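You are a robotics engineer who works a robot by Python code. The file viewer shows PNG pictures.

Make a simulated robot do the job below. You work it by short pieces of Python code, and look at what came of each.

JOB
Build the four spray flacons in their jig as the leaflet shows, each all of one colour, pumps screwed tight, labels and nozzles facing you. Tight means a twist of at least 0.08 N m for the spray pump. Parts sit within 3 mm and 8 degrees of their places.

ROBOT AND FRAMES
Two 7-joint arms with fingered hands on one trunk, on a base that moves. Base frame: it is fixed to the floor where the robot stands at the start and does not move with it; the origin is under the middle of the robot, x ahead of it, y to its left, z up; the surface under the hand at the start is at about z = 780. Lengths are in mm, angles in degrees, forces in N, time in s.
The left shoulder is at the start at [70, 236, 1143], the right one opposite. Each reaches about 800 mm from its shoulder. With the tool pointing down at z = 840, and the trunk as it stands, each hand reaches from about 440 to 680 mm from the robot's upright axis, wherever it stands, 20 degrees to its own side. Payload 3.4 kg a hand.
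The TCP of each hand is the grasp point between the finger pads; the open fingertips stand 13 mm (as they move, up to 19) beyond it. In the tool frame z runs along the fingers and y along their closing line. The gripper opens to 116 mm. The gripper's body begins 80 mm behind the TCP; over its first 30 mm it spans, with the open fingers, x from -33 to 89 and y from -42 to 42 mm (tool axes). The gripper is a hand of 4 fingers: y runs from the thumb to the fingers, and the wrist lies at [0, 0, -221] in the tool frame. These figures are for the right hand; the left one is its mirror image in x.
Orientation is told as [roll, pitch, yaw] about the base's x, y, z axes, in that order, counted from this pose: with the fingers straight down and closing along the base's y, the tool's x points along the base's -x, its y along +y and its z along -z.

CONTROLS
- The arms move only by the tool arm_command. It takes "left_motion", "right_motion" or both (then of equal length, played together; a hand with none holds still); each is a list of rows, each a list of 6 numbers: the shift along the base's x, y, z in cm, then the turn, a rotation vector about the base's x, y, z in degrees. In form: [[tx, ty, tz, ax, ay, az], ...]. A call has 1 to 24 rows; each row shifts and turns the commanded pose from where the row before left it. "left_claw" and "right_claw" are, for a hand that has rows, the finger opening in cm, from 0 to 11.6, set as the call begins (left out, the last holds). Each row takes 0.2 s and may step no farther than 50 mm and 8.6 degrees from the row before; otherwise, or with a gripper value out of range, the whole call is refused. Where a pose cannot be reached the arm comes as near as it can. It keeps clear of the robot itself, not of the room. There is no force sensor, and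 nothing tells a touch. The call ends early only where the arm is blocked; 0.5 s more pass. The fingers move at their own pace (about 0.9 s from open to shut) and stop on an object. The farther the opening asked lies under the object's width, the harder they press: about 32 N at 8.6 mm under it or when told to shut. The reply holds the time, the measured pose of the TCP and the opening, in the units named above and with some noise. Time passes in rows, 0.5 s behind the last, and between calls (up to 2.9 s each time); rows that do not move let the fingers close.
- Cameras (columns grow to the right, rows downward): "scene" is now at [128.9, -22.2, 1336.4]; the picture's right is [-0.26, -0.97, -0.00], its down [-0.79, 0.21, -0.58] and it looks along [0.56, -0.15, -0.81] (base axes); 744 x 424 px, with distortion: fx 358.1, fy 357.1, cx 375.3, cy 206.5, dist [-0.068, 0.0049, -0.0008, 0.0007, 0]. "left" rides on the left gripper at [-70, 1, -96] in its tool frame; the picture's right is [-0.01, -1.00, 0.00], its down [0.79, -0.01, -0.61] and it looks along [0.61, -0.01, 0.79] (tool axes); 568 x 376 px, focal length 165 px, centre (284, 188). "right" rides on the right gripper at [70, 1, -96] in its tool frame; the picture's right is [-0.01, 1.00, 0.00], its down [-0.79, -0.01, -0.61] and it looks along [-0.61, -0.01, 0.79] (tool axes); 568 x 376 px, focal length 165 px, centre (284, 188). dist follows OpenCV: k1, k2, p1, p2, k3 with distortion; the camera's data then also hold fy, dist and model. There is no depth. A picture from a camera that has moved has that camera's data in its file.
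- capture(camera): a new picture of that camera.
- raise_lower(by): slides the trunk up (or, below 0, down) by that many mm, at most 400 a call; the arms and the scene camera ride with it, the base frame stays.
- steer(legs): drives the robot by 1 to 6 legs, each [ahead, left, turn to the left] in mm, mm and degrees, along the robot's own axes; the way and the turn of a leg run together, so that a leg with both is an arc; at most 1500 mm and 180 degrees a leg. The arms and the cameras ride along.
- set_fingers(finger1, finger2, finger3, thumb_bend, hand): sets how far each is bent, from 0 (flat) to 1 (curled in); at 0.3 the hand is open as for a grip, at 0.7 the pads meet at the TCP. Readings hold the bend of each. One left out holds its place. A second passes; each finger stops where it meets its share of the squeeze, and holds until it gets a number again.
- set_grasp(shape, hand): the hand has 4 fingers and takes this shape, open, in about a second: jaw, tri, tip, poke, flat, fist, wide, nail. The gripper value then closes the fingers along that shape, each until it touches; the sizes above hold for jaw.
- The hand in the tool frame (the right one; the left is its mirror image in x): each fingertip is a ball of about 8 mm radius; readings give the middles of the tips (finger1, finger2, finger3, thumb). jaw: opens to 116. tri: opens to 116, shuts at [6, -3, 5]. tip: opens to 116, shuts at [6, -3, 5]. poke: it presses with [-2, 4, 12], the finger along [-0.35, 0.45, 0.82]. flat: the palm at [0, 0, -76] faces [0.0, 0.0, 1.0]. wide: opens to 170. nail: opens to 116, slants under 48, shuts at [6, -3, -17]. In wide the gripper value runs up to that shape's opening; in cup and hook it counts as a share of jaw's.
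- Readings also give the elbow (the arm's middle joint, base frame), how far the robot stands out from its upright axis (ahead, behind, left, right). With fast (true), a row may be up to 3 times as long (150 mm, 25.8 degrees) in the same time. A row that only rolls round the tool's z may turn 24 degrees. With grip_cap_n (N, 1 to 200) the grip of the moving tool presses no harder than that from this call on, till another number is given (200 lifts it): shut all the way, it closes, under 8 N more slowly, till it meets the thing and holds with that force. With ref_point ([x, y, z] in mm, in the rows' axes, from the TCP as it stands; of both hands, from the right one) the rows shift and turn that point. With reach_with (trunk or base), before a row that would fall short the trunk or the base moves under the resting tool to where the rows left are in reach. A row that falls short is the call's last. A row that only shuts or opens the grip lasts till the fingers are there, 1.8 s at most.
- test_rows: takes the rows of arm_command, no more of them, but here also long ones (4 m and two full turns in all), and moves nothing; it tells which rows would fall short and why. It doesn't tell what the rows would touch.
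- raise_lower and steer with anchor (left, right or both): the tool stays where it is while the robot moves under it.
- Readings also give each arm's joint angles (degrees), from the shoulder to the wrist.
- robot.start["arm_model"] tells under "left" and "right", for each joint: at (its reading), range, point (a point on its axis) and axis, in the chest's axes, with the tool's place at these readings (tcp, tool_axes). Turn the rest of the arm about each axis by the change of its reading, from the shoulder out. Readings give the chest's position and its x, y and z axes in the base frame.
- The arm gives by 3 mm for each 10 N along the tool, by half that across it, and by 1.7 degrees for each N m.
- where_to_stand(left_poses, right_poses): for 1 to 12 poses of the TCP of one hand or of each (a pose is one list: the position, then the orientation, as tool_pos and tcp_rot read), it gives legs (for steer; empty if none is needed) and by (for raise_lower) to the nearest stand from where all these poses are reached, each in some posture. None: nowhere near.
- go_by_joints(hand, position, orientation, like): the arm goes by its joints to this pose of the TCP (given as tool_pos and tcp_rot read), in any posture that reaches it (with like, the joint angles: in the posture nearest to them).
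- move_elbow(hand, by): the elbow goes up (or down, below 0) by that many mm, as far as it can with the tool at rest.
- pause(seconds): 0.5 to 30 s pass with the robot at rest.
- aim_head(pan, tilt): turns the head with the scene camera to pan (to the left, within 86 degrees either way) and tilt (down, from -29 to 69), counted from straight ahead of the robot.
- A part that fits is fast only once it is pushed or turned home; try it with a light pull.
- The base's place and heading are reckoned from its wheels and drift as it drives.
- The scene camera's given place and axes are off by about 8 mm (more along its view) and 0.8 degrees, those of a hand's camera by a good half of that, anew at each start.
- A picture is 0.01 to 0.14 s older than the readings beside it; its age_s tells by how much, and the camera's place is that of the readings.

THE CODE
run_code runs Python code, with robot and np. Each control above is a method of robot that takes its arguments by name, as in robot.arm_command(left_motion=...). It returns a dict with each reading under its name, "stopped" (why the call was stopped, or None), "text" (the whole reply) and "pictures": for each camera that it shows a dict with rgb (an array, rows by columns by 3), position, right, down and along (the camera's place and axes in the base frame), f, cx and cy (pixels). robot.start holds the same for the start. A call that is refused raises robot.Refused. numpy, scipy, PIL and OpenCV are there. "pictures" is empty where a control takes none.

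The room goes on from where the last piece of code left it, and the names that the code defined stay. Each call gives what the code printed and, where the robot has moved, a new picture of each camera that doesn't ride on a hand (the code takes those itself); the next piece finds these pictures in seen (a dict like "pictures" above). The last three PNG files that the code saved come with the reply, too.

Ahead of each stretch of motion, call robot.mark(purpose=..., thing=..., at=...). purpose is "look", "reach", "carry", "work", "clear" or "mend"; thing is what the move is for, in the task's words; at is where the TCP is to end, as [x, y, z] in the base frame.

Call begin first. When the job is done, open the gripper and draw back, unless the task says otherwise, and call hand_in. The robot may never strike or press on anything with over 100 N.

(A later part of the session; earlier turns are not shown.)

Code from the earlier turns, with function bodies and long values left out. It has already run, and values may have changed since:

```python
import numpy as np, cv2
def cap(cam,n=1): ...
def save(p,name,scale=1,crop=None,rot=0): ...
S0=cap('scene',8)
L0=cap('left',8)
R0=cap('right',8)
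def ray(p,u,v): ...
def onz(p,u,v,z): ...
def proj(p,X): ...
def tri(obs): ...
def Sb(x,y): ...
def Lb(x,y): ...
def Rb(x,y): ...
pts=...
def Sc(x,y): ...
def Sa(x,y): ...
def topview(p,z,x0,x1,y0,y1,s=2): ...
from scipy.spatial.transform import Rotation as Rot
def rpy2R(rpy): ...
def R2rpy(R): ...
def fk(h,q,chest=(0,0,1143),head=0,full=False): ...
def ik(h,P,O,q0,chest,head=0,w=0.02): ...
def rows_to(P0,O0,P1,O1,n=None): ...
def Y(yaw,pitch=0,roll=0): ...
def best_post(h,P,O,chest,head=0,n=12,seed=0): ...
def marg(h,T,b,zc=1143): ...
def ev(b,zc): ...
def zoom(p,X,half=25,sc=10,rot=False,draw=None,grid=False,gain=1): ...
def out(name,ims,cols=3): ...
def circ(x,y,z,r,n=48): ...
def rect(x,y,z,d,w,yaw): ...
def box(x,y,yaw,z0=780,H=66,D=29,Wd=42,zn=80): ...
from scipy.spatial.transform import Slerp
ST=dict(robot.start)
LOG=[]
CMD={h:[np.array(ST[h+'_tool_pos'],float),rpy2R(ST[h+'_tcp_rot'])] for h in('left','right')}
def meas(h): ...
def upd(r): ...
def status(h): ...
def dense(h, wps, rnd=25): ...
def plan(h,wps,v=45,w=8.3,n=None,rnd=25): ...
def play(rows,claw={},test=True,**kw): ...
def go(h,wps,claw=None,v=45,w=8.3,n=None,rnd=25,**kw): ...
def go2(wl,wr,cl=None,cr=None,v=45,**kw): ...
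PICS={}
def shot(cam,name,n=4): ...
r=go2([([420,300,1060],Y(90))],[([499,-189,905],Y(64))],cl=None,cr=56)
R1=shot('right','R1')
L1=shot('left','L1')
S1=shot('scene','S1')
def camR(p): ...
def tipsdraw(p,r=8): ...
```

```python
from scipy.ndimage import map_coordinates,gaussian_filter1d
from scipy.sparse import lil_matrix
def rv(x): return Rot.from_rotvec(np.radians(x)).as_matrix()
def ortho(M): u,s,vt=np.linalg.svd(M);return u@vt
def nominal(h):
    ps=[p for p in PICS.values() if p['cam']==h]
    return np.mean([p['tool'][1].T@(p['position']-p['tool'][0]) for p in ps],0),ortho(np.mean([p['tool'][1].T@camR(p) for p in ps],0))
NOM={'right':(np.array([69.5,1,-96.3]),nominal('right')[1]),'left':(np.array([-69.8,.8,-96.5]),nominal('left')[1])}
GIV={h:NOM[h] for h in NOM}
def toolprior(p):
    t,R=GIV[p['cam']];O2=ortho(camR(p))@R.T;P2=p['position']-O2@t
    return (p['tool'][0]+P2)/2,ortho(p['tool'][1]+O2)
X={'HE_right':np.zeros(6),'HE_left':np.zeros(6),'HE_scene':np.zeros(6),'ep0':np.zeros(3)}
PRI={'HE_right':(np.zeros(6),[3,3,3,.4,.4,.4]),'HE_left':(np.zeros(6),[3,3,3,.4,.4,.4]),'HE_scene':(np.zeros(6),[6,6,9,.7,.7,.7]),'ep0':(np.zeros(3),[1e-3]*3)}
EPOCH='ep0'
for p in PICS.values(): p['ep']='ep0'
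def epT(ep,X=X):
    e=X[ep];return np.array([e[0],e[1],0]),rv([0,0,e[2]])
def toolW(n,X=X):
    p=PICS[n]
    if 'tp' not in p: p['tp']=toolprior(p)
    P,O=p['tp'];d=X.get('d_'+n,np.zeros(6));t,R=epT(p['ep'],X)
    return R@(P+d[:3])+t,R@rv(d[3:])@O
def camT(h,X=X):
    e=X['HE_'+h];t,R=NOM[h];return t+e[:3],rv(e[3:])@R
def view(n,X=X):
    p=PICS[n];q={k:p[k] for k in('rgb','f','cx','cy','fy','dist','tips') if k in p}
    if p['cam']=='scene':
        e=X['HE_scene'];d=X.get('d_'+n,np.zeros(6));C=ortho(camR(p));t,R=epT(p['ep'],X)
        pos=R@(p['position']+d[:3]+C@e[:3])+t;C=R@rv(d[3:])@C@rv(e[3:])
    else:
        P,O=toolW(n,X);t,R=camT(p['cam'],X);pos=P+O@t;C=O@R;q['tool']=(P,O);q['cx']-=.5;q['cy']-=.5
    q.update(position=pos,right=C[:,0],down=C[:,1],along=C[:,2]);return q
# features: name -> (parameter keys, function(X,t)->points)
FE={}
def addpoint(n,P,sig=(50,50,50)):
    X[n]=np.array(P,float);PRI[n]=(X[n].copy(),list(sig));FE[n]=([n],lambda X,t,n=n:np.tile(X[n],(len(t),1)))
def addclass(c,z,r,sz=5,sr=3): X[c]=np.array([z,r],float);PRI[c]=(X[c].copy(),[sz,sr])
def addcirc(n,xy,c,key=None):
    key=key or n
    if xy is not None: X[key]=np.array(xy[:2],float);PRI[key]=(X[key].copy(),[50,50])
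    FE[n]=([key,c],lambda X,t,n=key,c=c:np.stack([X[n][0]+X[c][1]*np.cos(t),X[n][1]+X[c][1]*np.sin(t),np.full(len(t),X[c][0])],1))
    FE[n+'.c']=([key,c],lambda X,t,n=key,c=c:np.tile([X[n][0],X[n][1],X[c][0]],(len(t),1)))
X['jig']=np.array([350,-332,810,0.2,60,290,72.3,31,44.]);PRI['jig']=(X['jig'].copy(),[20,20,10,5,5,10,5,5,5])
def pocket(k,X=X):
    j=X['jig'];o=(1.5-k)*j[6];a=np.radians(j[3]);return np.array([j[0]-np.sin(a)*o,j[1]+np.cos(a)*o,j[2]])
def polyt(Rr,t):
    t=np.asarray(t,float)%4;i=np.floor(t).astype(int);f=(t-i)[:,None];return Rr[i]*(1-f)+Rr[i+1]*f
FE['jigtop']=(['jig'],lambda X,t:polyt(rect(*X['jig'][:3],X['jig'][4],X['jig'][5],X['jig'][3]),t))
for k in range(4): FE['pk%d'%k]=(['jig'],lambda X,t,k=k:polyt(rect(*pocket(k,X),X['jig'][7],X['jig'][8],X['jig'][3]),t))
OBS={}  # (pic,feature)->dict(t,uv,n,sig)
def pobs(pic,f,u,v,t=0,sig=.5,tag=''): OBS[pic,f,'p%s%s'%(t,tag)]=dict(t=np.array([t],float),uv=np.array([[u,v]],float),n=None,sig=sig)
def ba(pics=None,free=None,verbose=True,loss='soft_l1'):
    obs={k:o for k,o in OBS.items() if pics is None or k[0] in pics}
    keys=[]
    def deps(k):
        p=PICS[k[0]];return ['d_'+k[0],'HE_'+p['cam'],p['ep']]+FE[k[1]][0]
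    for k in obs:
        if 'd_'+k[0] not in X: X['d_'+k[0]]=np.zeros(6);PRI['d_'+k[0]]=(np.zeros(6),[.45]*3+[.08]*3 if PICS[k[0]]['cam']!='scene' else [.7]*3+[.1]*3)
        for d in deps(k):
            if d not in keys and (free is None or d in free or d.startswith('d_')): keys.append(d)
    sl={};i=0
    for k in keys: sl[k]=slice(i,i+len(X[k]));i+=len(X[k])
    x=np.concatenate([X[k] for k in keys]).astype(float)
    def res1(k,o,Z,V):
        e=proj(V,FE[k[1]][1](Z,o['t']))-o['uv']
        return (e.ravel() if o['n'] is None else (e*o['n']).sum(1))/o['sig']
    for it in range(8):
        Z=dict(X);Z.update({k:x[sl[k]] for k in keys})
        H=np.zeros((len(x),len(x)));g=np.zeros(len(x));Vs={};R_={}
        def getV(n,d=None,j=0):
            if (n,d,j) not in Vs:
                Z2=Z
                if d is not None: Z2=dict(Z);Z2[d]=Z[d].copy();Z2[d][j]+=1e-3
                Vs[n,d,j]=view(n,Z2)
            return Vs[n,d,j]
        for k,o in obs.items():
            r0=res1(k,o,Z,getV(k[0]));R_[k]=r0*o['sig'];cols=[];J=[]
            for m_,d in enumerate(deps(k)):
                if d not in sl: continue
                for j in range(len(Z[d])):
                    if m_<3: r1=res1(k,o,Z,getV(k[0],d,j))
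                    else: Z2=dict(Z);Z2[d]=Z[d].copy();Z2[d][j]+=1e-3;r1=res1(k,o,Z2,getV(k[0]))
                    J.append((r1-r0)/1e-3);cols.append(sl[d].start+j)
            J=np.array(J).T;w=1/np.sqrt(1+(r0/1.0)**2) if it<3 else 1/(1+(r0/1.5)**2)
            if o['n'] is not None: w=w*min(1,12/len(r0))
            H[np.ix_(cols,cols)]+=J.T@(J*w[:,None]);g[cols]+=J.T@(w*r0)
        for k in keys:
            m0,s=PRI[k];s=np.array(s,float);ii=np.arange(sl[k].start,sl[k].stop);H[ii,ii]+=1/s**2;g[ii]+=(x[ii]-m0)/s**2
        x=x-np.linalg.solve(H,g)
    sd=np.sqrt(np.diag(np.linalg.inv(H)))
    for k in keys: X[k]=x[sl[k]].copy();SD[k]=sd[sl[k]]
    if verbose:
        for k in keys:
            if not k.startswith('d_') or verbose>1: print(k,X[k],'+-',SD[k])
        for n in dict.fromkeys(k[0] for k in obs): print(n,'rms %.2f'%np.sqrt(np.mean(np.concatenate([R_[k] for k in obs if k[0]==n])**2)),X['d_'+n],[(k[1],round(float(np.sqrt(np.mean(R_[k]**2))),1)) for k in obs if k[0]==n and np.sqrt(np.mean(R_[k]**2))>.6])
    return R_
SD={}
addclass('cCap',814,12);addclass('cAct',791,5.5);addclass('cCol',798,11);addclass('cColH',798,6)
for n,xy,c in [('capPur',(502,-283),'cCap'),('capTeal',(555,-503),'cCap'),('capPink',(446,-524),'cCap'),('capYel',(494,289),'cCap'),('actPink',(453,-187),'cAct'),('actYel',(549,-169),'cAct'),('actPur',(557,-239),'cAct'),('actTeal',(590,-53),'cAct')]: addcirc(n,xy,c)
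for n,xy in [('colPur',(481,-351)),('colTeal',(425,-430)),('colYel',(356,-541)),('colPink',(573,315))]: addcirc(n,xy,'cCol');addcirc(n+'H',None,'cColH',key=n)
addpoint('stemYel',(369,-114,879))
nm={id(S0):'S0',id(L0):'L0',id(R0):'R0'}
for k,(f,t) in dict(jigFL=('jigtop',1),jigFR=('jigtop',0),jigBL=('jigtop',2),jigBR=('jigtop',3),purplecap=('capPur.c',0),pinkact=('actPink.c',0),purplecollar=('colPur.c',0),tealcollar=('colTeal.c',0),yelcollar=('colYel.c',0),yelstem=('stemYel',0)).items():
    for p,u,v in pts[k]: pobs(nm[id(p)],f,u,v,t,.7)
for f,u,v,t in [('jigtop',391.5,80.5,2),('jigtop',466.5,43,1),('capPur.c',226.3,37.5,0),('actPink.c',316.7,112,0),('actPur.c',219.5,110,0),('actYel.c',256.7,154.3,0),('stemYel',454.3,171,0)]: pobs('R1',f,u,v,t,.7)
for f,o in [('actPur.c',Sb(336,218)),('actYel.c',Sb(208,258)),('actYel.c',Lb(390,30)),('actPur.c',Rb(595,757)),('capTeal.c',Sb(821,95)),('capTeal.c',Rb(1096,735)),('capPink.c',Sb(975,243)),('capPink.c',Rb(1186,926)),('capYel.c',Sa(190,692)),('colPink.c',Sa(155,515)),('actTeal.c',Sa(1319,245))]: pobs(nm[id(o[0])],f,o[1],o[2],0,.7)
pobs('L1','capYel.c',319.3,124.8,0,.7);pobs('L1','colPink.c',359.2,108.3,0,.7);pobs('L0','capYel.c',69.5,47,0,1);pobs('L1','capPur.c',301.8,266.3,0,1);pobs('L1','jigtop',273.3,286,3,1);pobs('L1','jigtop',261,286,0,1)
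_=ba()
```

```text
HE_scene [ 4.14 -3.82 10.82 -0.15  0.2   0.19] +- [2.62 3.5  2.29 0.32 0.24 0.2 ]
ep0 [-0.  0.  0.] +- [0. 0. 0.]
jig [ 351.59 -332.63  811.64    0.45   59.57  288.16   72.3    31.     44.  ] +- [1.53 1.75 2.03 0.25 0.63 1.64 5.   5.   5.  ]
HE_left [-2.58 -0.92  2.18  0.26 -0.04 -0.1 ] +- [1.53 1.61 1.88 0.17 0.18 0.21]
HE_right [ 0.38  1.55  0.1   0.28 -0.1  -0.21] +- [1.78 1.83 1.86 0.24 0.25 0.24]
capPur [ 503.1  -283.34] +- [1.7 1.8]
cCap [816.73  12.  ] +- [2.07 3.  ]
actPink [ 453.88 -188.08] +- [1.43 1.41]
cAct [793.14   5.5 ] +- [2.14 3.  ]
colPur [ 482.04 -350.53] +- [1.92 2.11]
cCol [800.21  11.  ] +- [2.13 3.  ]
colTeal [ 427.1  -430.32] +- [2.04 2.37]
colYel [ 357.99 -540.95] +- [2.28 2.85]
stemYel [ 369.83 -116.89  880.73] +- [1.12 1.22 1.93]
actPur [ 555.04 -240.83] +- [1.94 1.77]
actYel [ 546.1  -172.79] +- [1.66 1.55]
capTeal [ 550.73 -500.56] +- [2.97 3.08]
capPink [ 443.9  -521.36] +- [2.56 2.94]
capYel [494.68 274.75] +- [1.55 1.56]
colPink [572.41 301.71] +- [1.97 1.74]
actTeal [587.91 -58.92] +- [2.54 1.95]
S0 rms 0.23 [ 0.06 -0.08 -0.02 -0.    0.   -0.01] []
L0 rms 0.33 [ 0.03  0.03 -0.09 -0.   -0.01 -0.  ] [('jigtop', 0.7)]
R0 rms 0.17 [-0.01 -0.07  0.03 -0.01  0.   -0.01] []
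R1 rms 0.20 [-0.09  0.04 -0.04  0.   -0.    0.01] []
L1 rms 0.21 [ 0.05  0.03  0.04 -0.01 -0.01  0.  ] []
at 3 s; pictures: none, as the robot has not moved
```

```python
def handmask(V):
    m=np.zeros(V['rgb'].shape[:2],np.uint8)
    if 'tool' not in V: return m
    P,O=V['tool']
    for t in V['tips']:
        s=np.sign(t[1]) if abs(t[1])>3 else 1
        k=np.array([t[0],s*(abs(t[1])*.55+31),-42]);b=np.array([t[0],s*30,-85])
        for a,c,r0,r1 in((t,k,9.5,15),(k,b,15,19)):
            for f in np.linspace(0,1,12):
                Q=P+O@(a+(c-a)*f);d=(Q-V['position'])@V['along'];uv=proj(V,Q)[0]
                cv2.circle(m,(int(uv[0]),int(uv[1])),int((r0+(r1-r0)*f)*V['f']/d*(1+.25*np.hypot(uv[0]-284,uv[1]-188)/165))+2,1,-1)
    m[298:]=1
    return m
def edges(V,fun,t,R=2.5,mask=None,gmin=6,sign=0):
    t=np.asarray(t,float);Pw=fun(t);uv=proj(V,Pw);d=proj(V,fun(t+1e-3))-uv;d/=np.linalg.norm(d,axis=1)[:,None]+1e-12;n=np.stack([d[:,1],-d[:,0]],1)
    H,W=V['rgb'].shape[:2];ok=(uv[:,0]>3)&(uv[:,0]<W-4)&(uv[:,1]>3)&(uv[:,1]<H-4)&((Pw-V['position'])@V['along']>10)
    if mask is not None: ok[ok]=mask[uv[ok,1].round().astype(int),uv[ok,0].round().astype(int)]==0
    t,uv,n,d=t[ok],uv[ok],n[ok],d[ok]
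    if len(t)==0: return t,uv,n
    s=np.arange(-R-1,R+1.001,.1);G=uv[:,None,:]+s[None,:,None]*n[:,None,:]
    I=np.stack([map_coordinates(np.asarray(V['rgb'],float)[:,:,c],[G[...,1],G[...,0]],order=3,mode='nearest') for c in range(3)],-1)
    D=gaussian_filter1d(I,4,axis=1,order=1)*10;g=np.linalg.norm(D,axis=2)
    if sign: g=g*(np.sign(D.sum(2))==sign)
    pk=np.zeros_like(g,bool);pk[:,1:-1]=(g[:,1:-1]>=g[:,:-2])&(g[:,1:-1]>g[:,2:])
    sc=g*pk*np.exp(-.5*(s/R)**2)*(abs(s)<=R);i=sc.argmax(1);ok=sc.max(1)>gmin
    return t[ok],(uv+s[i][:,None]*n)[ok],n[ok]
def eobs(pic,f,R=2,t=None,sig=.25,minn=8,usemask=True,sign=0):
    V=view(pic)
    if t is None:
        if f=='jigtop': t=np.concatenate([k+np.linspace(.04,.96,24 if k%2==0 else 8) for k in range(4)])
        elif f.startswith('pk'): t=np.concatenate([k+np.linspace(.15,.85,5) for k in range(4)])
        else: t=np.linspace(0,2*np.pi,32,endpoint=False)
    tt,uv,n=edges(V,lambda t:FE[f][1](X,t),t,R,handmask(V) if usemask else None,sign=sign)
    if len(tt)>=minn: OBS[pic,f,'e']=dict(t=tt,uv=uv,n=n,sig=sig)
    return len(tt)
# tool-frame points
def toolobs(pic,name,pt,u,v,sig=.5):
    FE[name]=(['d_'+pic],lambda X,t,pic=pic,pt=np.array(pt,float):(lambda PO:(PO[0]+PO[1]@pt)[None])(toolW(pic,X)))
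    FE[name]=([],FE[name][1]);pobs(pic,name,u,v,0,sig)
TOOLOBS=[('right',[19,0,3.8],280.65,157.3),('right',[-19,0,3.8],281.7,199.9)]
def toolproj(h,pt,Z=X):
    t,R=camT(h,Z);c=(np.atleast_2d(pt)-t)@R;f=PICS['R0' if h=='right' else 'L0']['f']
    return np.stack([f*c[:,0]/c[:,2]+283.5,f*c[:,1]/c[:,2]+187.5],1)
for h,pt,u,v in TOOLOBS: print(toolproj(h,pt),u,v)
for pic,fs in {'S0':['jigtop','capPur','capTeal','capPink','capYel','colPurH','colTealH','colYelH'],'S1':['jigtop','capPur','capTeal','capPink','capYel','colPurH','colTealH','colYelH'],'L0':['jigtop','capPur','capYel','colPurH','colTealH','colYelH','actPink','actYel'],'R0':['jigtop','capPur','capTeal','capPink'],'R1':['jigtop','capPur','actPink','actPur','actYel'],'L1':['capYel','colPinkH']}.items():
    print(pic,[(f,eobs(pic,f,1.5)) for f in fs])
_=ba()
def drawall(fs): return [FE[f][1](X,np.linspace(0,2*np.pi,49) if not(f=='jigtop' or f.startswith('pk')) else np.linspace(0,4,81)) for f in fs]
ALL=['jigtop','pk0','pk1','pk2','pk3','capPur','capTeal','capPink','capYel','colPurH','colTealH','colYelH','colPinkH','actPink','actPur','actYel','actTeal']
V=view('R1');m=handmask(V);V2=dict(V);V2['rgb']=V['rgb']*(1-.4*m[...,None])
out('a.png',[zoom(V2,(330,130),160,4,draw=drawall(ALL))])
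out('b.png',[zoom(view('L0'),(430,90),100,7,draw=drawall(ALL))])
```

```text
[[280.8  156.83]] 280.65 157.3
[[281.46 199.52]] 281.7 199.9
S0 [('jigtop', 64), ('capPur', 32), ('capTeal', 32), ('capPink', 32), ('capYel', 32), ('colPurH', 32), ('colTealH', 32), ('colYelH', 31)]
S1 [('jigtop', 64), ('capPur', 32), ('capTeal', 32), ('capPink', 32), ('capYel', 29), ('colPurH', 32), ('colTealH', 32), ('colYelH', 32)]
L0 [('jigtop', 55), ('capPur', 32), ('capYel', 25), ('colPurH', 32), ('colTealH', 32), ('colYelH', 31), ('actPink', 32), ('actYel', 20)]
R0 [('jigtop', 64), ('capPur', 32), ('capTeal', 32), ('capPink', 32)]
R1 [('jigtop', 14), ('capPur', 32), ('actPink', 32), ('actPur', 32), ('actYel', 32)]
L1 [('capYel', 32), ('colPinkH', 32)]
HE_scene [ 3.81 -2.29 13.2  -0.13  0.25  0.22] +- [1.48 1.76 1.75 0.15 0.15 0.16]
ep0 [0. 0. 0.] +- [0. 0. 0.]
jig [ 350.31 -331.28  812.55    0.4    60.06  287.36   72.3    31.     44.  ] +- [1.3  1.29 1.68 0.18 0.23 0.95 5.   5.   5.  ]
HE_left [-1.82 -0.84  3.29  0.26 -0.03 -0.01] +- [1.22 1.14 1.69 0.1  0.14 0.18]
HE_right [-1.04  3.91 -0.11  0.43  0.28 -0.16] +- [1.36 1.46 1.64 0.14 0.17 0.19]
capPur [ 501.56 -282.14] +- [1.39 1.34]
cCap [817.06  12.9 ] +- [1.66 0.06]
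actPink [ 452.16 -187.51] +- [1.11 1.05]
cAct [793.56   5.88] +- [1.67 0.06]
colPur [ 479.44 -349.41] +- [1.53 1.48]
cCol [800.65  11.  ] +- [1.75 3.  ]
colTeal [ 424.38 -428.68] +- [1.65 1.62]
colYel [ 355.65 -539.03] +- [1.87 1.9 ]
stemYel [ 368.93 -116.39  880.81] +- [0.89 1.01 1.74]
actPur [ 553.05 -240.37] +- [1.39 1.34]
actYel [ 544.43 -172.41] +- [1.26 1.18]
capTeal [ 549.38 -499.53] +- [2.02 1.97]
capPink [ 442.56 -520.74] +- [1.88 1.86]
capYel [493.8  273.79] +- [1.09 1.08]
colPink [571.99 300.31] +- [1.36 1.3 ]
actTeal [585.67 -59.12] +- [2.17 1.76]
cColH [800.35   6.07] +- [1.69 0.06]
S0 rms 0.24 [ 0.05 -0.12  0.04  0.    0.    0.  ] [('jigtop', 0.8), ('jigtop', 0.7), ('colTeal.c', 0.7)]
L0 rms 0.81 [-0.06  0.07 -0.12  0.   -0.01 -0.  ] [('jigtop', 0.7), ('jigtop', 0.6), ('colPur.c', 0.6), ('colYel.c', 0.8), ('capPur', 0.8), ('colPurH', 1.2), ('colTealH', 1.2), ('colYelH', 1.4)]
R0 rms 0.21 [ 0.17 -0.08  0.03 -0.01 -0.02 -0.02] []
R1 rms 0.48 [-0.22 -0.06 -0.02 -0.04  0.    0.02] [('capPur.c', 0.6), ('capPur', 0.7), ('actPur', 0.6)]
L1 rms 0.30 [ 0.09  0.1   0.05 -0.01 -0.01  0.  ] []
S1 rms 0.20 [ 0.01  0.05 -0.09 -0.   -0.   -0.01] []
at 3 s; pictures: a.png, b.png
```

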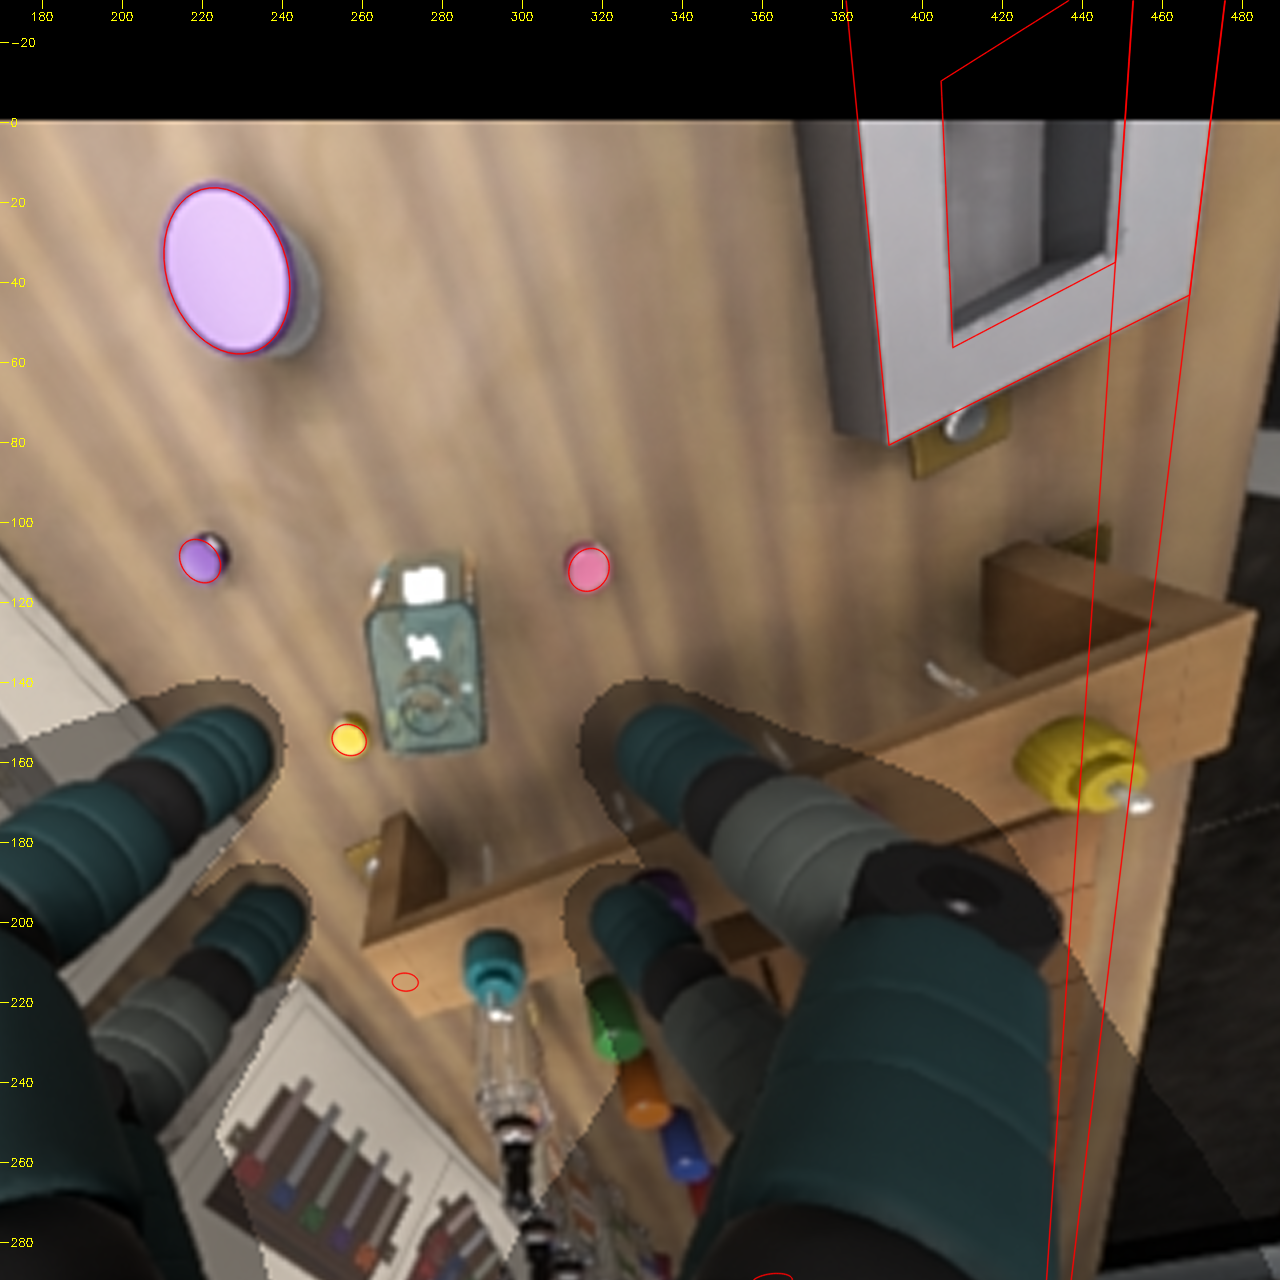

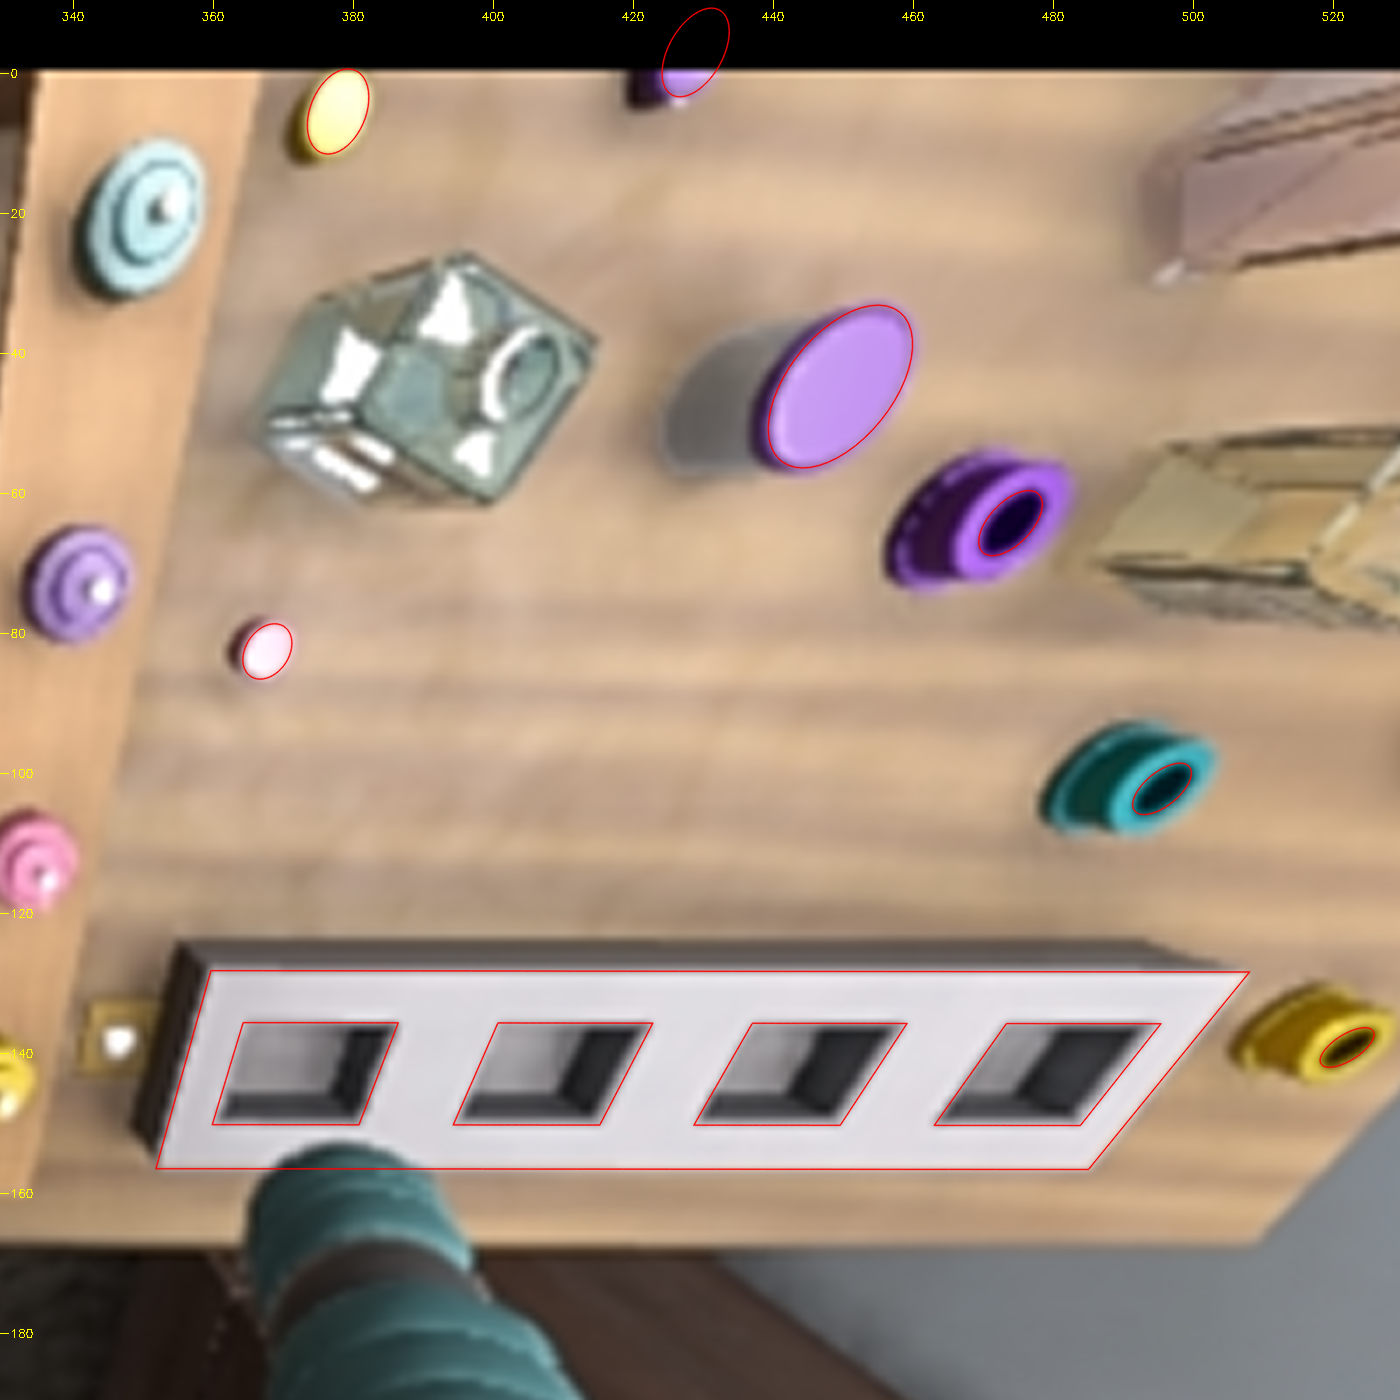

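```python
def ba(pics=None,free=None,verbose=True,its=7):
    obs={k:o for k,o in OBS.items() if pics is None or k[0] in pics}
    keys=[]
    def deps(k):
        p=PICS[k[0]];return ['d_'+k[0],'HE_'+p['cam'],p['ep']]+FE[k[1]][0]
    for k in obs:
        if 'd_'+k[0] not in X: X['d_'+k[0]]=np.zeros(6);PRI['d_'+k[0]]=(np.zeros(6),[.45]*3+[.08]*3 if PICS[k[0]]['cam']!='scene' else [.7]*3+[.1]*3)
        for d in deps(k):
            if d not in keys and (free is None or d in free or d.startswith('d_')): keys.append(d)
    sl={};i=0
    for k in keys: sl[k]=slice(i,i+len(X[k]));i+=len(X[k])
    x=np.concatenate([X[k] for k in keys]).astype(float)
    def res1(k,o,Z,V):
        Pw=FE[k[1]][1](Z,o['t'])
        if k[1].startswith('T'): Pw=V['tool'][0]+Pw@V['tool'][1].T
        e=proj(V,Pw)-o['uv']
        return (e.ravel() if o['n'] is None else (e*o['n']).sum(1))/o['sig']
    for it in range(its):
        Z=dict(X);Z.update({k:x[sl[k]] for k in keys})
        H=np.zeros((len(x),len(x)));g=np.zeros(len(x));Vs={};R_={}
        def getV(n,d=None,j=0):
            if (n,d,j) not in Vs:
                Z2=Z
                if d is not None: Z2=dict(Z);Z2[d]=Z[d].copy();Z2[d][j]+=1e-3
                Vs[n,d,j]=view(n,Z2)
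            return Vs[n,d,j]
        for k,o in obs.items():
            r0=res1(k,o,Z,getV(k[0]));R_[k]=r0*o['sig'];cols=[];J=[]
            for m_,d in enumerate(deps(k)):
                if d not in sl: continue
                for j in range(len(Z[d])):
                    if m_<3: r1=res1(k,o,Z,getV(k[0],d,j))
                    else: Z2=dict(Z);Z2[d]=Z[d].copy();Z2[d][j]+=1e-3;r1=res1(k,o,Z2,getV(k[0]))
                    J.append((r1-r0)/1e-3);cols.append(sl[d].start+j)
            J=np.array(J).T;w=1/np.sqrt(1+(r0/1.0)**2) if it<3 else 1/(1+(r0/1.5)**2)
            if o['n'] is not None: w=w*min(1,(12 if k[1]=='jigtop' else 5)/len(r0))
            H[np.ix_(cols,cols)]+=J.T@(J*w[:,None]);g[cols]+=J.T@(w*r0)
        for k in keys:
            m0,s=PRI[k];s=np.array(s,float);ii=np.arange(sl[k].start,sl[k].stop);H[ii,ii]+=1/s**2;g[ii]+=(x[ii]-m0)/s**2
        x=x-np.linalg.solve(H,g)
    sd=np.sqrt(np.diag(np.linalg.inv(H)))
    for k in keys: X[k]=x[sl[k]].copy();SD[k]=sd[sl[k]]
    if verbose:
        for k in keys:
            if (not k.startswith('d_') and verbose is True) or (verbose is not True and (k in verbose or k.startswith('HE'))): print(k,X[k],'+-',SD[k])
        for n in list(dict.fromkeys(k[0] for k in obs))[-(99 if verbose is True else 4):]: print(n,'med %.2f'%np.median(abs(np.concatenate([R_[k] for k in obs if k[0]==n]))),X['d_'+n],[(k[1],round(float(np.sqrt(np.mean(R_[k]**2))),1)) for k in obs if k[0]==n and np.sqrt(np.mean(R_[k]**2))>.6])
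    return R_
def toolobs(pic,name,pt,u,v,sig=.5):
    name='T'+pic+name;FE[name]=([],lambda X,t,pt=np.array(pt,float):pt[None]);pobs(pic,name,u,v,0,sig)
toolobs('R1','near',[19,0,3.8],280.65,157.3,.4);toolobs('R1','far',[-19,0,3.8],281.7,199.9,.4)
for k in list(OBS):
    if k[1].endswith('H') and k[2]=='e': del OBS[k]
X['cColH'][1]=5.6
for pic in('S0','S1','L0'):
    for f in('colPurH','colTealH','colYelH'): eobs(pic,f,1.5,sign=0)
# bottle model
X['cBot']=np.array([841,26.5,39.5,853,7.]);PRI['cBot']=(X['cBot'].copy(),[5,3,3,5,2])
def addbot(n,x,y,yaw):
    X[n]=np.array([x,y,yaw],float);PRI[n]=(X[n].copy(),[30,30,30])
    FE[n]=([n,'cBot'],lambda X,t,n=n:polyt(rect(X[n][0],X[n][1],X['cBot'][0],X['cBot'][1],X['cBot'][2],X[n][2]),t))
    FE[n+'N']=([n,'cBot'],lambda X,t,n=n:np.stack([X[n][0]+X['cBot'][4]*np.cos(t),X[n][1]+X['cBot'][4]*np.sin(t),np.full(len(t),X['cBot'][3])],1))
    FE[n+'N.c']=([n,'cBot'],lambda X,t,n=n:np.tile([X[n][0],X[n][1],X['cBot'][3]],(len(t),1)))
addbot('bTeal',502,-191,-23)
pobs('R1','bTealN.c',276,146.8,0,.5);pobs('L0','bTealN.c',404.3,42.8,0,.5);pobs('S0','bTealN.c',411.7,177.9,0,.7)
for u,v,t in[(260.5,121.7,3),(288.6,119.8,0),(291.3,155.8,1),(265.3,158,2)]: pobs('R1','bTeal',u,v,t,.7)
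for u,v,t in[(396,24.5,2),(416,39,3),(399.5,62.3,0),(379.5,49.5,1)]: pobs('L0','bTeal',u,v,t,1)
_=ba()
def botdraw(n): c=X['cBot'];return box(X[n][0],X[n][1],X[n][2],781,c[0]-781,c[1],c[2],c[3]-781)
out('a.png',[zoom(view(n),(*X['bTeal'][:2],825),35,7,draw=botdraw('bTeal')) for n in('R1','L0','S0')])
```

```text
HE_scene [ 4.81 -1.74 12.23 -0.    0.18  0.21] +- [1.52 1.78 1.29 0.17 0.15 0.12]
ep0 [0. 0. 0.] +- [0. 0. 0.]
jig [ 351.29 -332.61  811.71    0.42   60.3   288.24   72.3    31.     44.  ] +- [0.77 0.74 1.   0.13 0.16 0.75 5.   5.   5.  ]
HE_left [-2.69 -1.8   2.83  0.19 -0.06 -0.04] +- [1.02 0.97 1.13 0.11 0.15 0.14]
HE_right [ 0.38  1.59  0.39  0.28 -0.03 -0.2 ] +- [0.66 0.4  0.94 0.14 0.14 0.14]
capPur [ 503.   -283.27] +- [0.75 0.82]
cCap [816.63  12.98] +- [1.06 0.07]
actPink [ 453.41 -188.33] +- [0.59 0.65]
cAct [793.22   5.89] +- [1.04 0.09]
colPur [ 480.8  -350.83] +- [0.88 0.91]
cCol [799.87  11.  ] +- [1.2 3. ]
colTeal [ 425.65 -430.27] +- [0.99 1.02]
colYel [ 356.83 -540.89] +- [1.18 1.28]
stemYel [ 369.61 -117.16  880.4 ] +- [0.65 0.78 1.16]
actPur [ 554.33 -241.11] +- [0.8  0.87]
actYel [ 545.77 -173.15] +- [0.66 0.76]
capTeal [ 551.15 -501.33] +- [1.26 1.28]
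capPink [ 443.81 -522.43] +- [1.17 1.22]
capYel [494.75 274.56] +- [0.83 0.84]
colPink [572.68 301.38] +- [1.44 1.32]
actTeal [587.3  -59.42] +- [1.94 1.56]
cColH [799.73   6.21] +- [1.07 0.08]
bTeal [ 501.6  -194.58  -22.29] +- [0.63 0.7  0.78]
cBot [839.36  27.32  37.6  855.64   7.  ] +- [1.29 0.6  0.68 1.22 2.  ]
S0 med 0.13 [ 0.03 -0.11  0.06  0.    0.   -0.  ] [('jigtop', 0.7), ('jigtop', 0.7), ('colTeal.c', 0.7), ('bTealN.c', 0.6)]
L0 med 0.18 [ 0.    0.1  -0.12  0.01 -0.02 -0.  ] [('jigtop', 0.7), ('jigtop', 0.7), ('colYel.c', 0.8), ('capPur', 0.9), ('bTeal', 1.2)]
R0 med 0.15 [ 0.16 -0.17  0.06 -0.03 -0.02 -0.01] []
R1 med 0.25 [-0.32  0.05 -0.05 -0.01  0.02  0.03] [('capPur', 0.9), ('actPur', 0.6)]
L1 med 0.13 [ 0.14  0.06  0.05 -0.02 -0.02  0.  ] []
S1 med 0.12 [ 0.01  0.03 -0.1  -0.    0.   -0.  ] []
at 3 s; pictures: a.png
```

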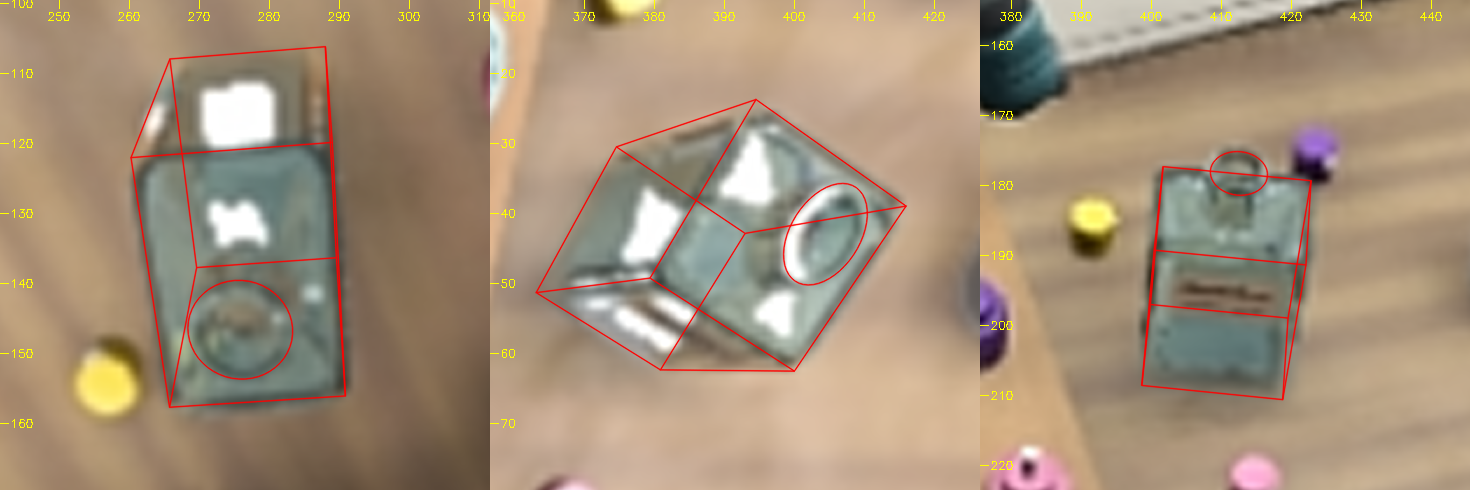

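```python
def offs(h,names=None):
    o=[]
    for n,p in PICS.items():
        if p['cam']==h and (names is None or n in names):
            P,O=toolW(n);t,R=epT(p['ep']);P=R.T@(P-t);O=R.T@O
            o.append(np.r_[P-p['cmd'][0],Rot.from_matrix(O@p['cmd'][1].T).as_rotvec(degrees=True)])
    return np.array(o)
def sync(h,o):
    CMD[h][0]=CMD[h][0]+o[:3];CMD[h][1]=rv(o[3:])@CMD[h][1]
    for p in PICS.values():
        if p['cam']==h: p['cmd']=(p['cmd'][0]+o[:3],rv(o[3:])@p['cmd'][1])
print(offs('right'),offs('left'))
o=offs('right').mean(0);sync('right',o);o=offs('left').mean(0);sync('left',o)
V=view('R1')
for z in (783,786,789): print('floor corner',onz(V,430.3,36,z))
print('top',onz(V,447,32.7,811.7),onz(V,407.3,52.5,811.7),onz(V,378.5,78,781),onz(V,391.5,80.5,811.7))
b=X['bTeal']
robot.mark(purpose='reach',thing='teal bottle',at=[b[0],b[1],831])
go('right',[([b[0],b[1],872],Y(b[2]+90)),([b[0],b[1],831],None)],v=30,rnd=10)
R2=shot('right','R2')
out('a.png',[zoom(view('R2'),(281,175),70,8,draw=botdraw('bTeal'))])
```

```text
[[ 0.76  0.27  0.44 -0.02 -0.01 -0.02]
 [ 0.16  2.29  0.78  0.17 -0.08 -0.27]] [[ 0.09 -0.07 -0.16  0.05 -0.01 -0.03]
 [-0.24  1.25 -0.67  0.09 -0.16 -0.07]]
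floor corner [ 330.58 -201.89  783.  ]
floor corner [ 332.43 -202.53  786.  ]
floor corner [ 334.29 -203.17  789.  ]
top [ 335.94 -204.11  811.7 ] [ 366.12 -204.8   811.7 ] [ 379.4  -187.85  781.  ] [ 380.52 -188.61  811.7 ]
right hand would fall short: row 3, 4 (row 3: joint 1, 2 at its end (1 is at the shoulder); short by 8.0 mm and 0.0 degrees; another posture of the arm reaches the last pose; with reach_with the robot looks for a place from which the rows are in reach)
right fingertips at the last pose, as now bent (base frame): [[460.0, -199.0, 827.0], [474.0, -164.0, 827.0], [541.0, -191.0, 827.0], [526.0, -226.0, 827.0]]
Traceback (most recent call last):
  File "code17", line 20, in <module>
    go('right',[([b[0],b[1],872],Y(b[2]+90)),([b[0],b[1],831],None)],v=30,rnd=10)
    ~~^^^^^^^^^^^^^^^^^^^^^^^^^^^^^^^^^^^^^^^^^^^^^^^^^^^^^^^^^^^^^^^^^^^^^^^^^^^
  File "code11", line 62, in go
    r=play({h:plan(h,wps,v,w,n,rnd)},{h:claw},**kw);status(h);return r
  File "code11", line 52, in play
    if 'short' in t: print(t);raise RuntimeError('not in reach')
                              ^^^^^^^^^^^^^^^^^^^^^^^^^^^^^^^^^^
RuntimeError: not in reach
at 3 s; pictures: scene
```

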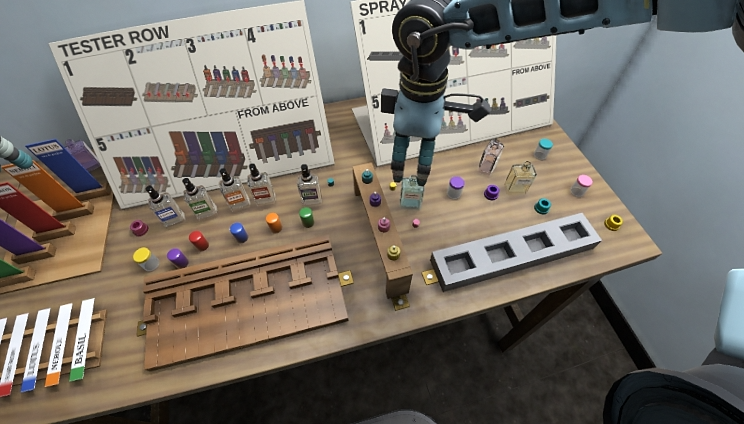

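```python
def trunk(by):
    z0=ST['chest position'][2];r=robot.raise_lower(by=by);upd(r)
    for h in CMD: CMD[h][0]=CMD[h][0]+[0,0,by]
    status('left');status('right');return r
robot.mark(purpose='reach',thing='teal bottle',at=[b[0],b[1],831])
go('right',[([b[0],b[1],896],Y(b[2]+90))],v=30)
trunk(-65)
R2=shot('right','R2')
out('a.png',[zoom(view('R2'),(281,175),70,8,draw=botdraw('bTeal'))])
```

```text
right pos [ 500.4 -194.5  896.1] rot [ 0.1 -0.1 68.1] w 56.0 | meas-cmd [-1.2   0.08  0.1 ] [0.13, 0.06, 0.39] 
   q [-60.1 145.3  45.4  95.8 -65.8  63.3  67.6] elbow [ 284.2 -372.7 1241.5] chest [   3.3   -0.1 1143.8] t 4.6
left pos [419.8 301.2 993.8] rot [-0.2 -0.2 89.9] w 115.7 | meas-cmd [-0.13  0.61 -0.79] [0.13, -0.12, -0.05] 
   q [107.1  68.7 -85.  110.3 -76.8 107.1  43.7] elbow [ 188.8  480.9 1119.8] chest [   1.2    0.7 1080.5] t 6.0
right pos [ 499.2 -194.   832. ] rot [ 0.  -0.1 68.1] w 56.0 | meas-cmd [-2.4   0.58  1.  ] [0.09, -0.04, 0.39] 
   q [-60.3 145.3  45.3  95.8 -66.   63.1  67.6] elbow [ 285.7 -374.5 1181.5] chest [   1.2    0.7 1080.5] t 6.0
Traceback (most recent call last):
  File "code18", line 10, in <module>
    out('a.png',[zoom(view('R2'),(281,175),70,8,draw=botdraw('bTeal'))])
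                      ~~~~^^^^^^
  File "code14", line 33, in view
    P,O=toolW(n,X);t,R=camT(p['cam'],X);pos=P+O@t;C=O@R;q['tool']=(P,O);q['cx']-=.5;q['cy']-=.5
        ~~~~~^^^^^
  File "code14", line 23, in toolW
    P,O=p['tp'];d=X.get('d_'+n,np.zeros(6));t,R=epT(p['ep'],X)
                                                    ~^^^^^^
KeyError: 'ep'
at 6 s; pictures: scene
```

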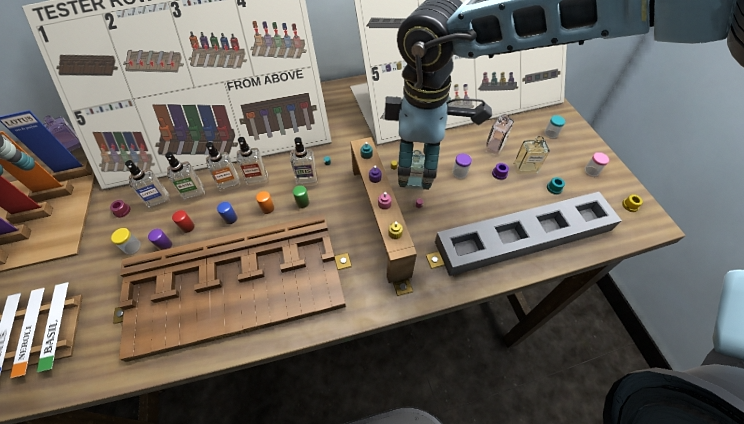

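```python
def shot(cam,name,n=4):
    p=cap(cam,n);p.pop('all');p['cam']=cam;p['ep']=EPOCH;p['base']=np.array(ST['robot x, y, heading'])
    if cam!='scene': p['tool']=meas(cam);p['cmd']=(CMD[cam][0].copy(),CMD[cam][1].copy());p['tips']=np.array(ST[cam+'_fingertips'])
    PICS[name]=p;return p
R2['ep']='ep0'
print(toolW('R2')[0],R2['tool'][0])
V=view('R2')
out('a.png',[zoom(V,(281,165),70,8,draw=botdraw('bTeal')+drawall(ALL[5:]))])
save(V,'b.png',2.5)
```

```text
[ 500.12 -193.33  831.82] [ 499.2 -194.   832. ]
at 6 s; pictures: a.png, b.png
```

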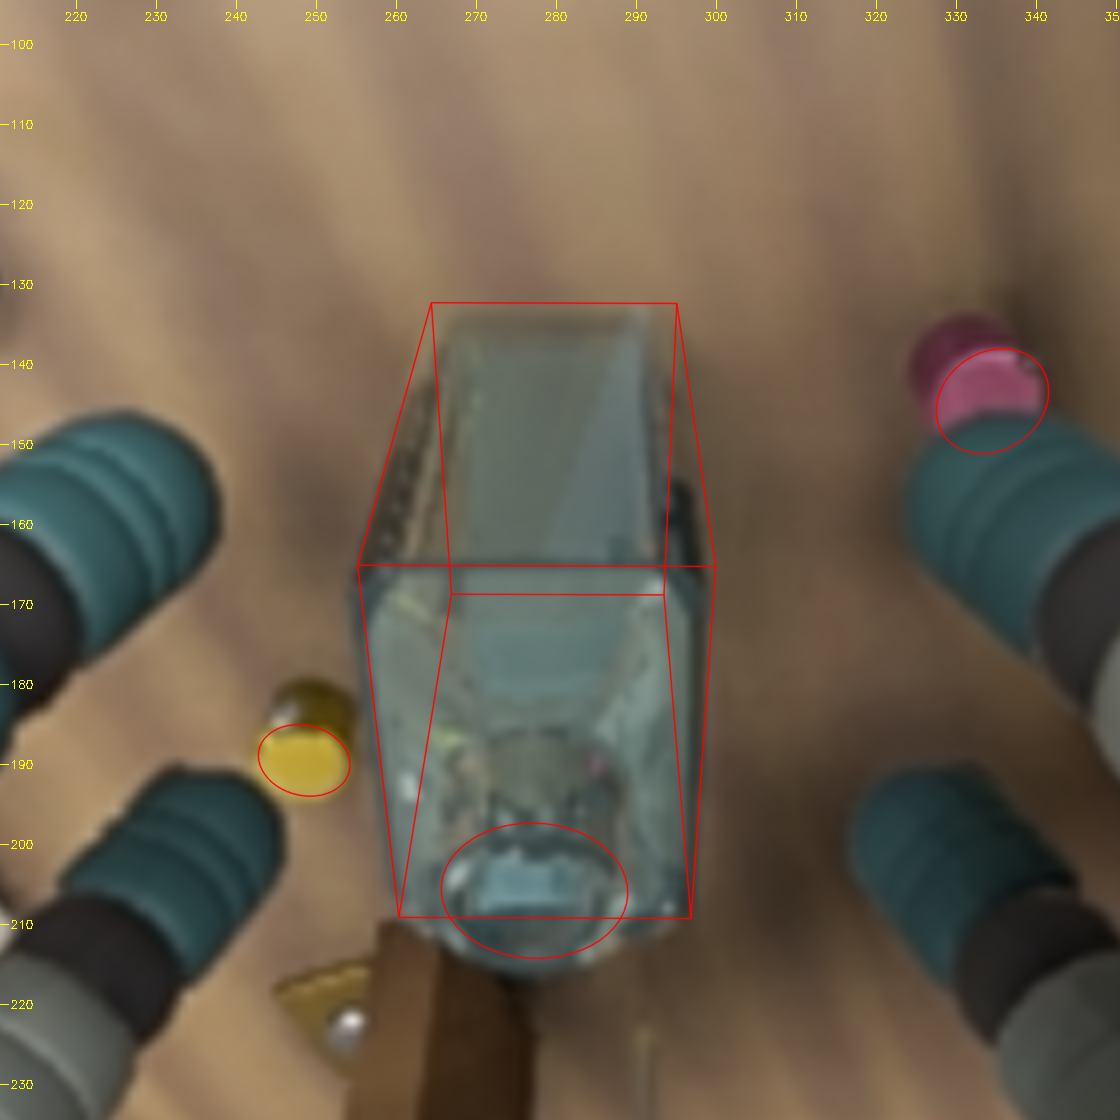

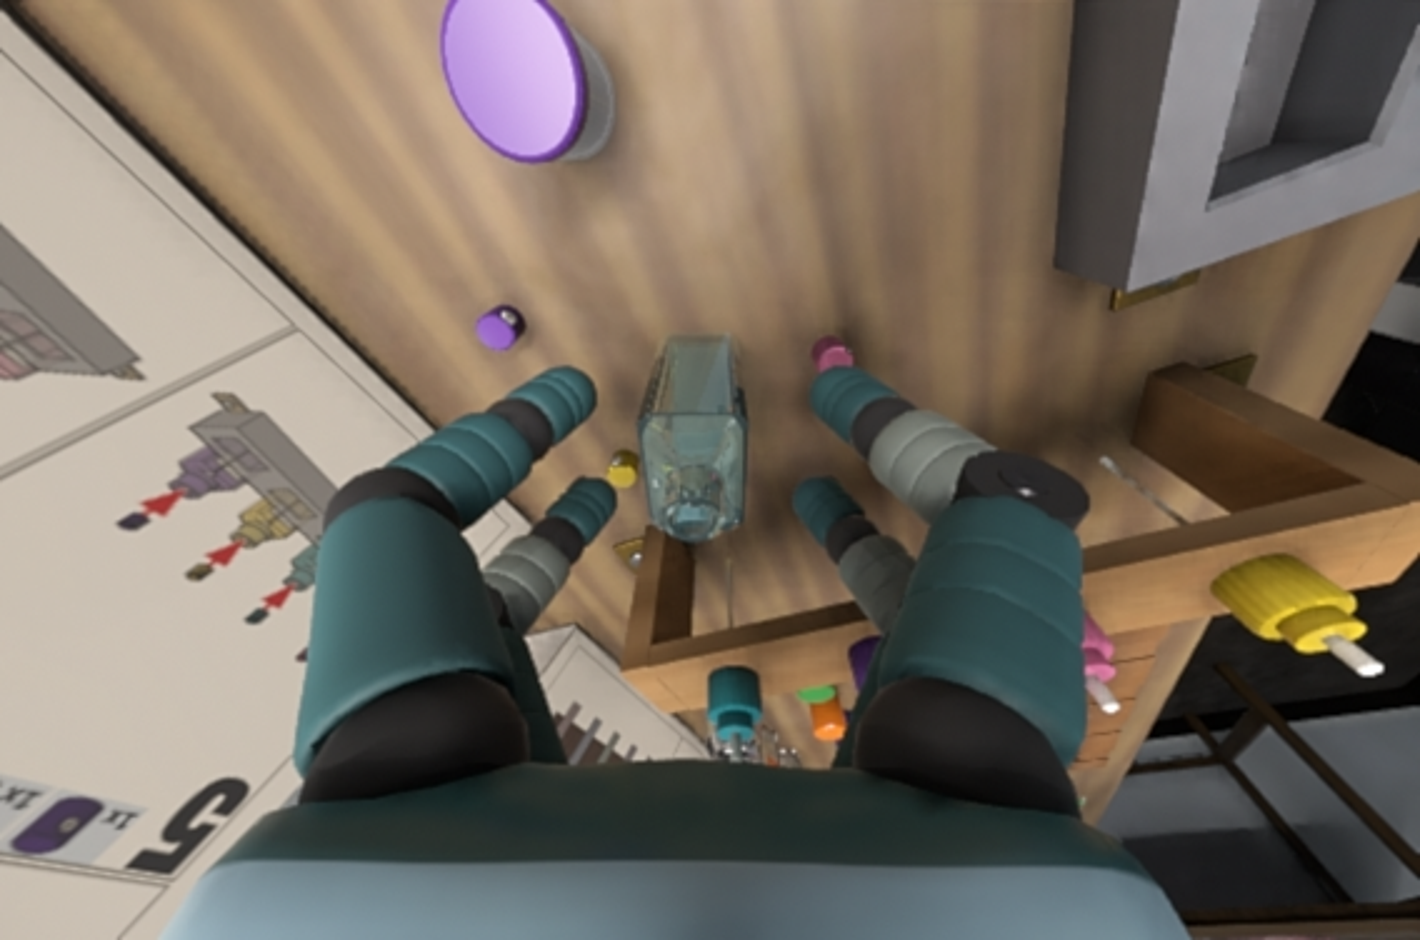

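```python
for f in('jigtop','capPur','actPur','actYel'): eobs('R2',f,2)
pobs('R2','bTealN.c',277,206.7,0,.7)
_=ba(verbose=['bTeal','cBot','jig'])
P,O=toolW('R2');d=np.r_[X['bTeal'][:2]-P[:2],0];print(P,d)
def step(h,d,claw=None,n=1,hold=0,yaw=0,**kw):
    rows=[[d[0]/10/n,d[1]/10/n,d[2]/10/n,0,0,yaw/n] for _ in range(n)]+[[0]*6]*hold
    r=play({h:[list(map(float,x)) for x in rows]},{h:claw},**kw);status(h);print('   tips',np.array(ST[h+'_fingertips']).round(1).tolist(),'bend',ST[h+'_bend']);return r
step('right',d,claw=0,n=1,hold=3,grip_cap_n=16)
R3=shot('right','R3')
out('a.png',[zoom(view('R3'),(281,175),60,9,draw=botdraw('bTeal'))])
```

```text
HE_scene [ 4.68 -1.57 12.24 -0.    0.19  0.22] +- [1.46 1.75 1.27 0.17 0.14 0.12]
jig [ 351.27 -332.71  811.21    0.41   60.38  288.48   72.3    31.     44.  ] +- [0.65 0.61 0.9  0.12 0.15 0.65 5.   5.   5.  ]
HE_left [-2.62 -1.88  2.96  0.19 -0.09 -0.03] +- [1.   0.92 1.11 0.11 0.14 0.13]
HE_right [ 0.2   1.55  0.42  0.28  0.02 -0.24] +- [0.64 0.36 0.9  0.12 0.11 0.13]
bTeal [ 501.69 -194.47  -22.22] +- [0.51 0.63 0.79]
cBot [839.36  27.29  37.56 855.76   7.  ] +- [1.25 0.6  0.68 1.03 2.  ]
R1 med 0.24 [-0.17  0.15 -0.12 -0.   -0.    0.05] [('capPur', 1.0), ('actPur', 0.6)]
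L1 med 0.14 [ 0.18  0.06  0.07 -0.02 -0.02  0.  ] []
S1 med 0.13 [ 0.01  0.03 -0.1  -0.    0.   -0.  ] []
R2 med 0.28 [-0.23 -0.07  0.09 -0.01  0.04 -0.  ] [('capPur', 0.8)]
[ 499.89 -193.41  831.91] [ 1.8  -1.07  0.  ]
right pos [ 501.7 -194.2  832.5] rot [ 0.1 -0.1 68.1] w 25.9 | meas-cmd [-1.71  1.45  1.5 ] [0.13, 0.06, 0.39] 
   q [-60.4 145.4  45.3  95.4 -65.9  63.2  67.3] elbow [ 285.6 -374.3 1180.9] chest [   1.5    0.7 1080.5] t 7.4
   tips [[19.2, 20.6, 5.2], [-18.6, 21.0, 5.4], [-19.1, -21.4, 5.2], [19.4, -19.6, 5.2]] bend [0.61, 0.61, 0.61, 0.61]
at 7 s; pictures: scene, a.png
```

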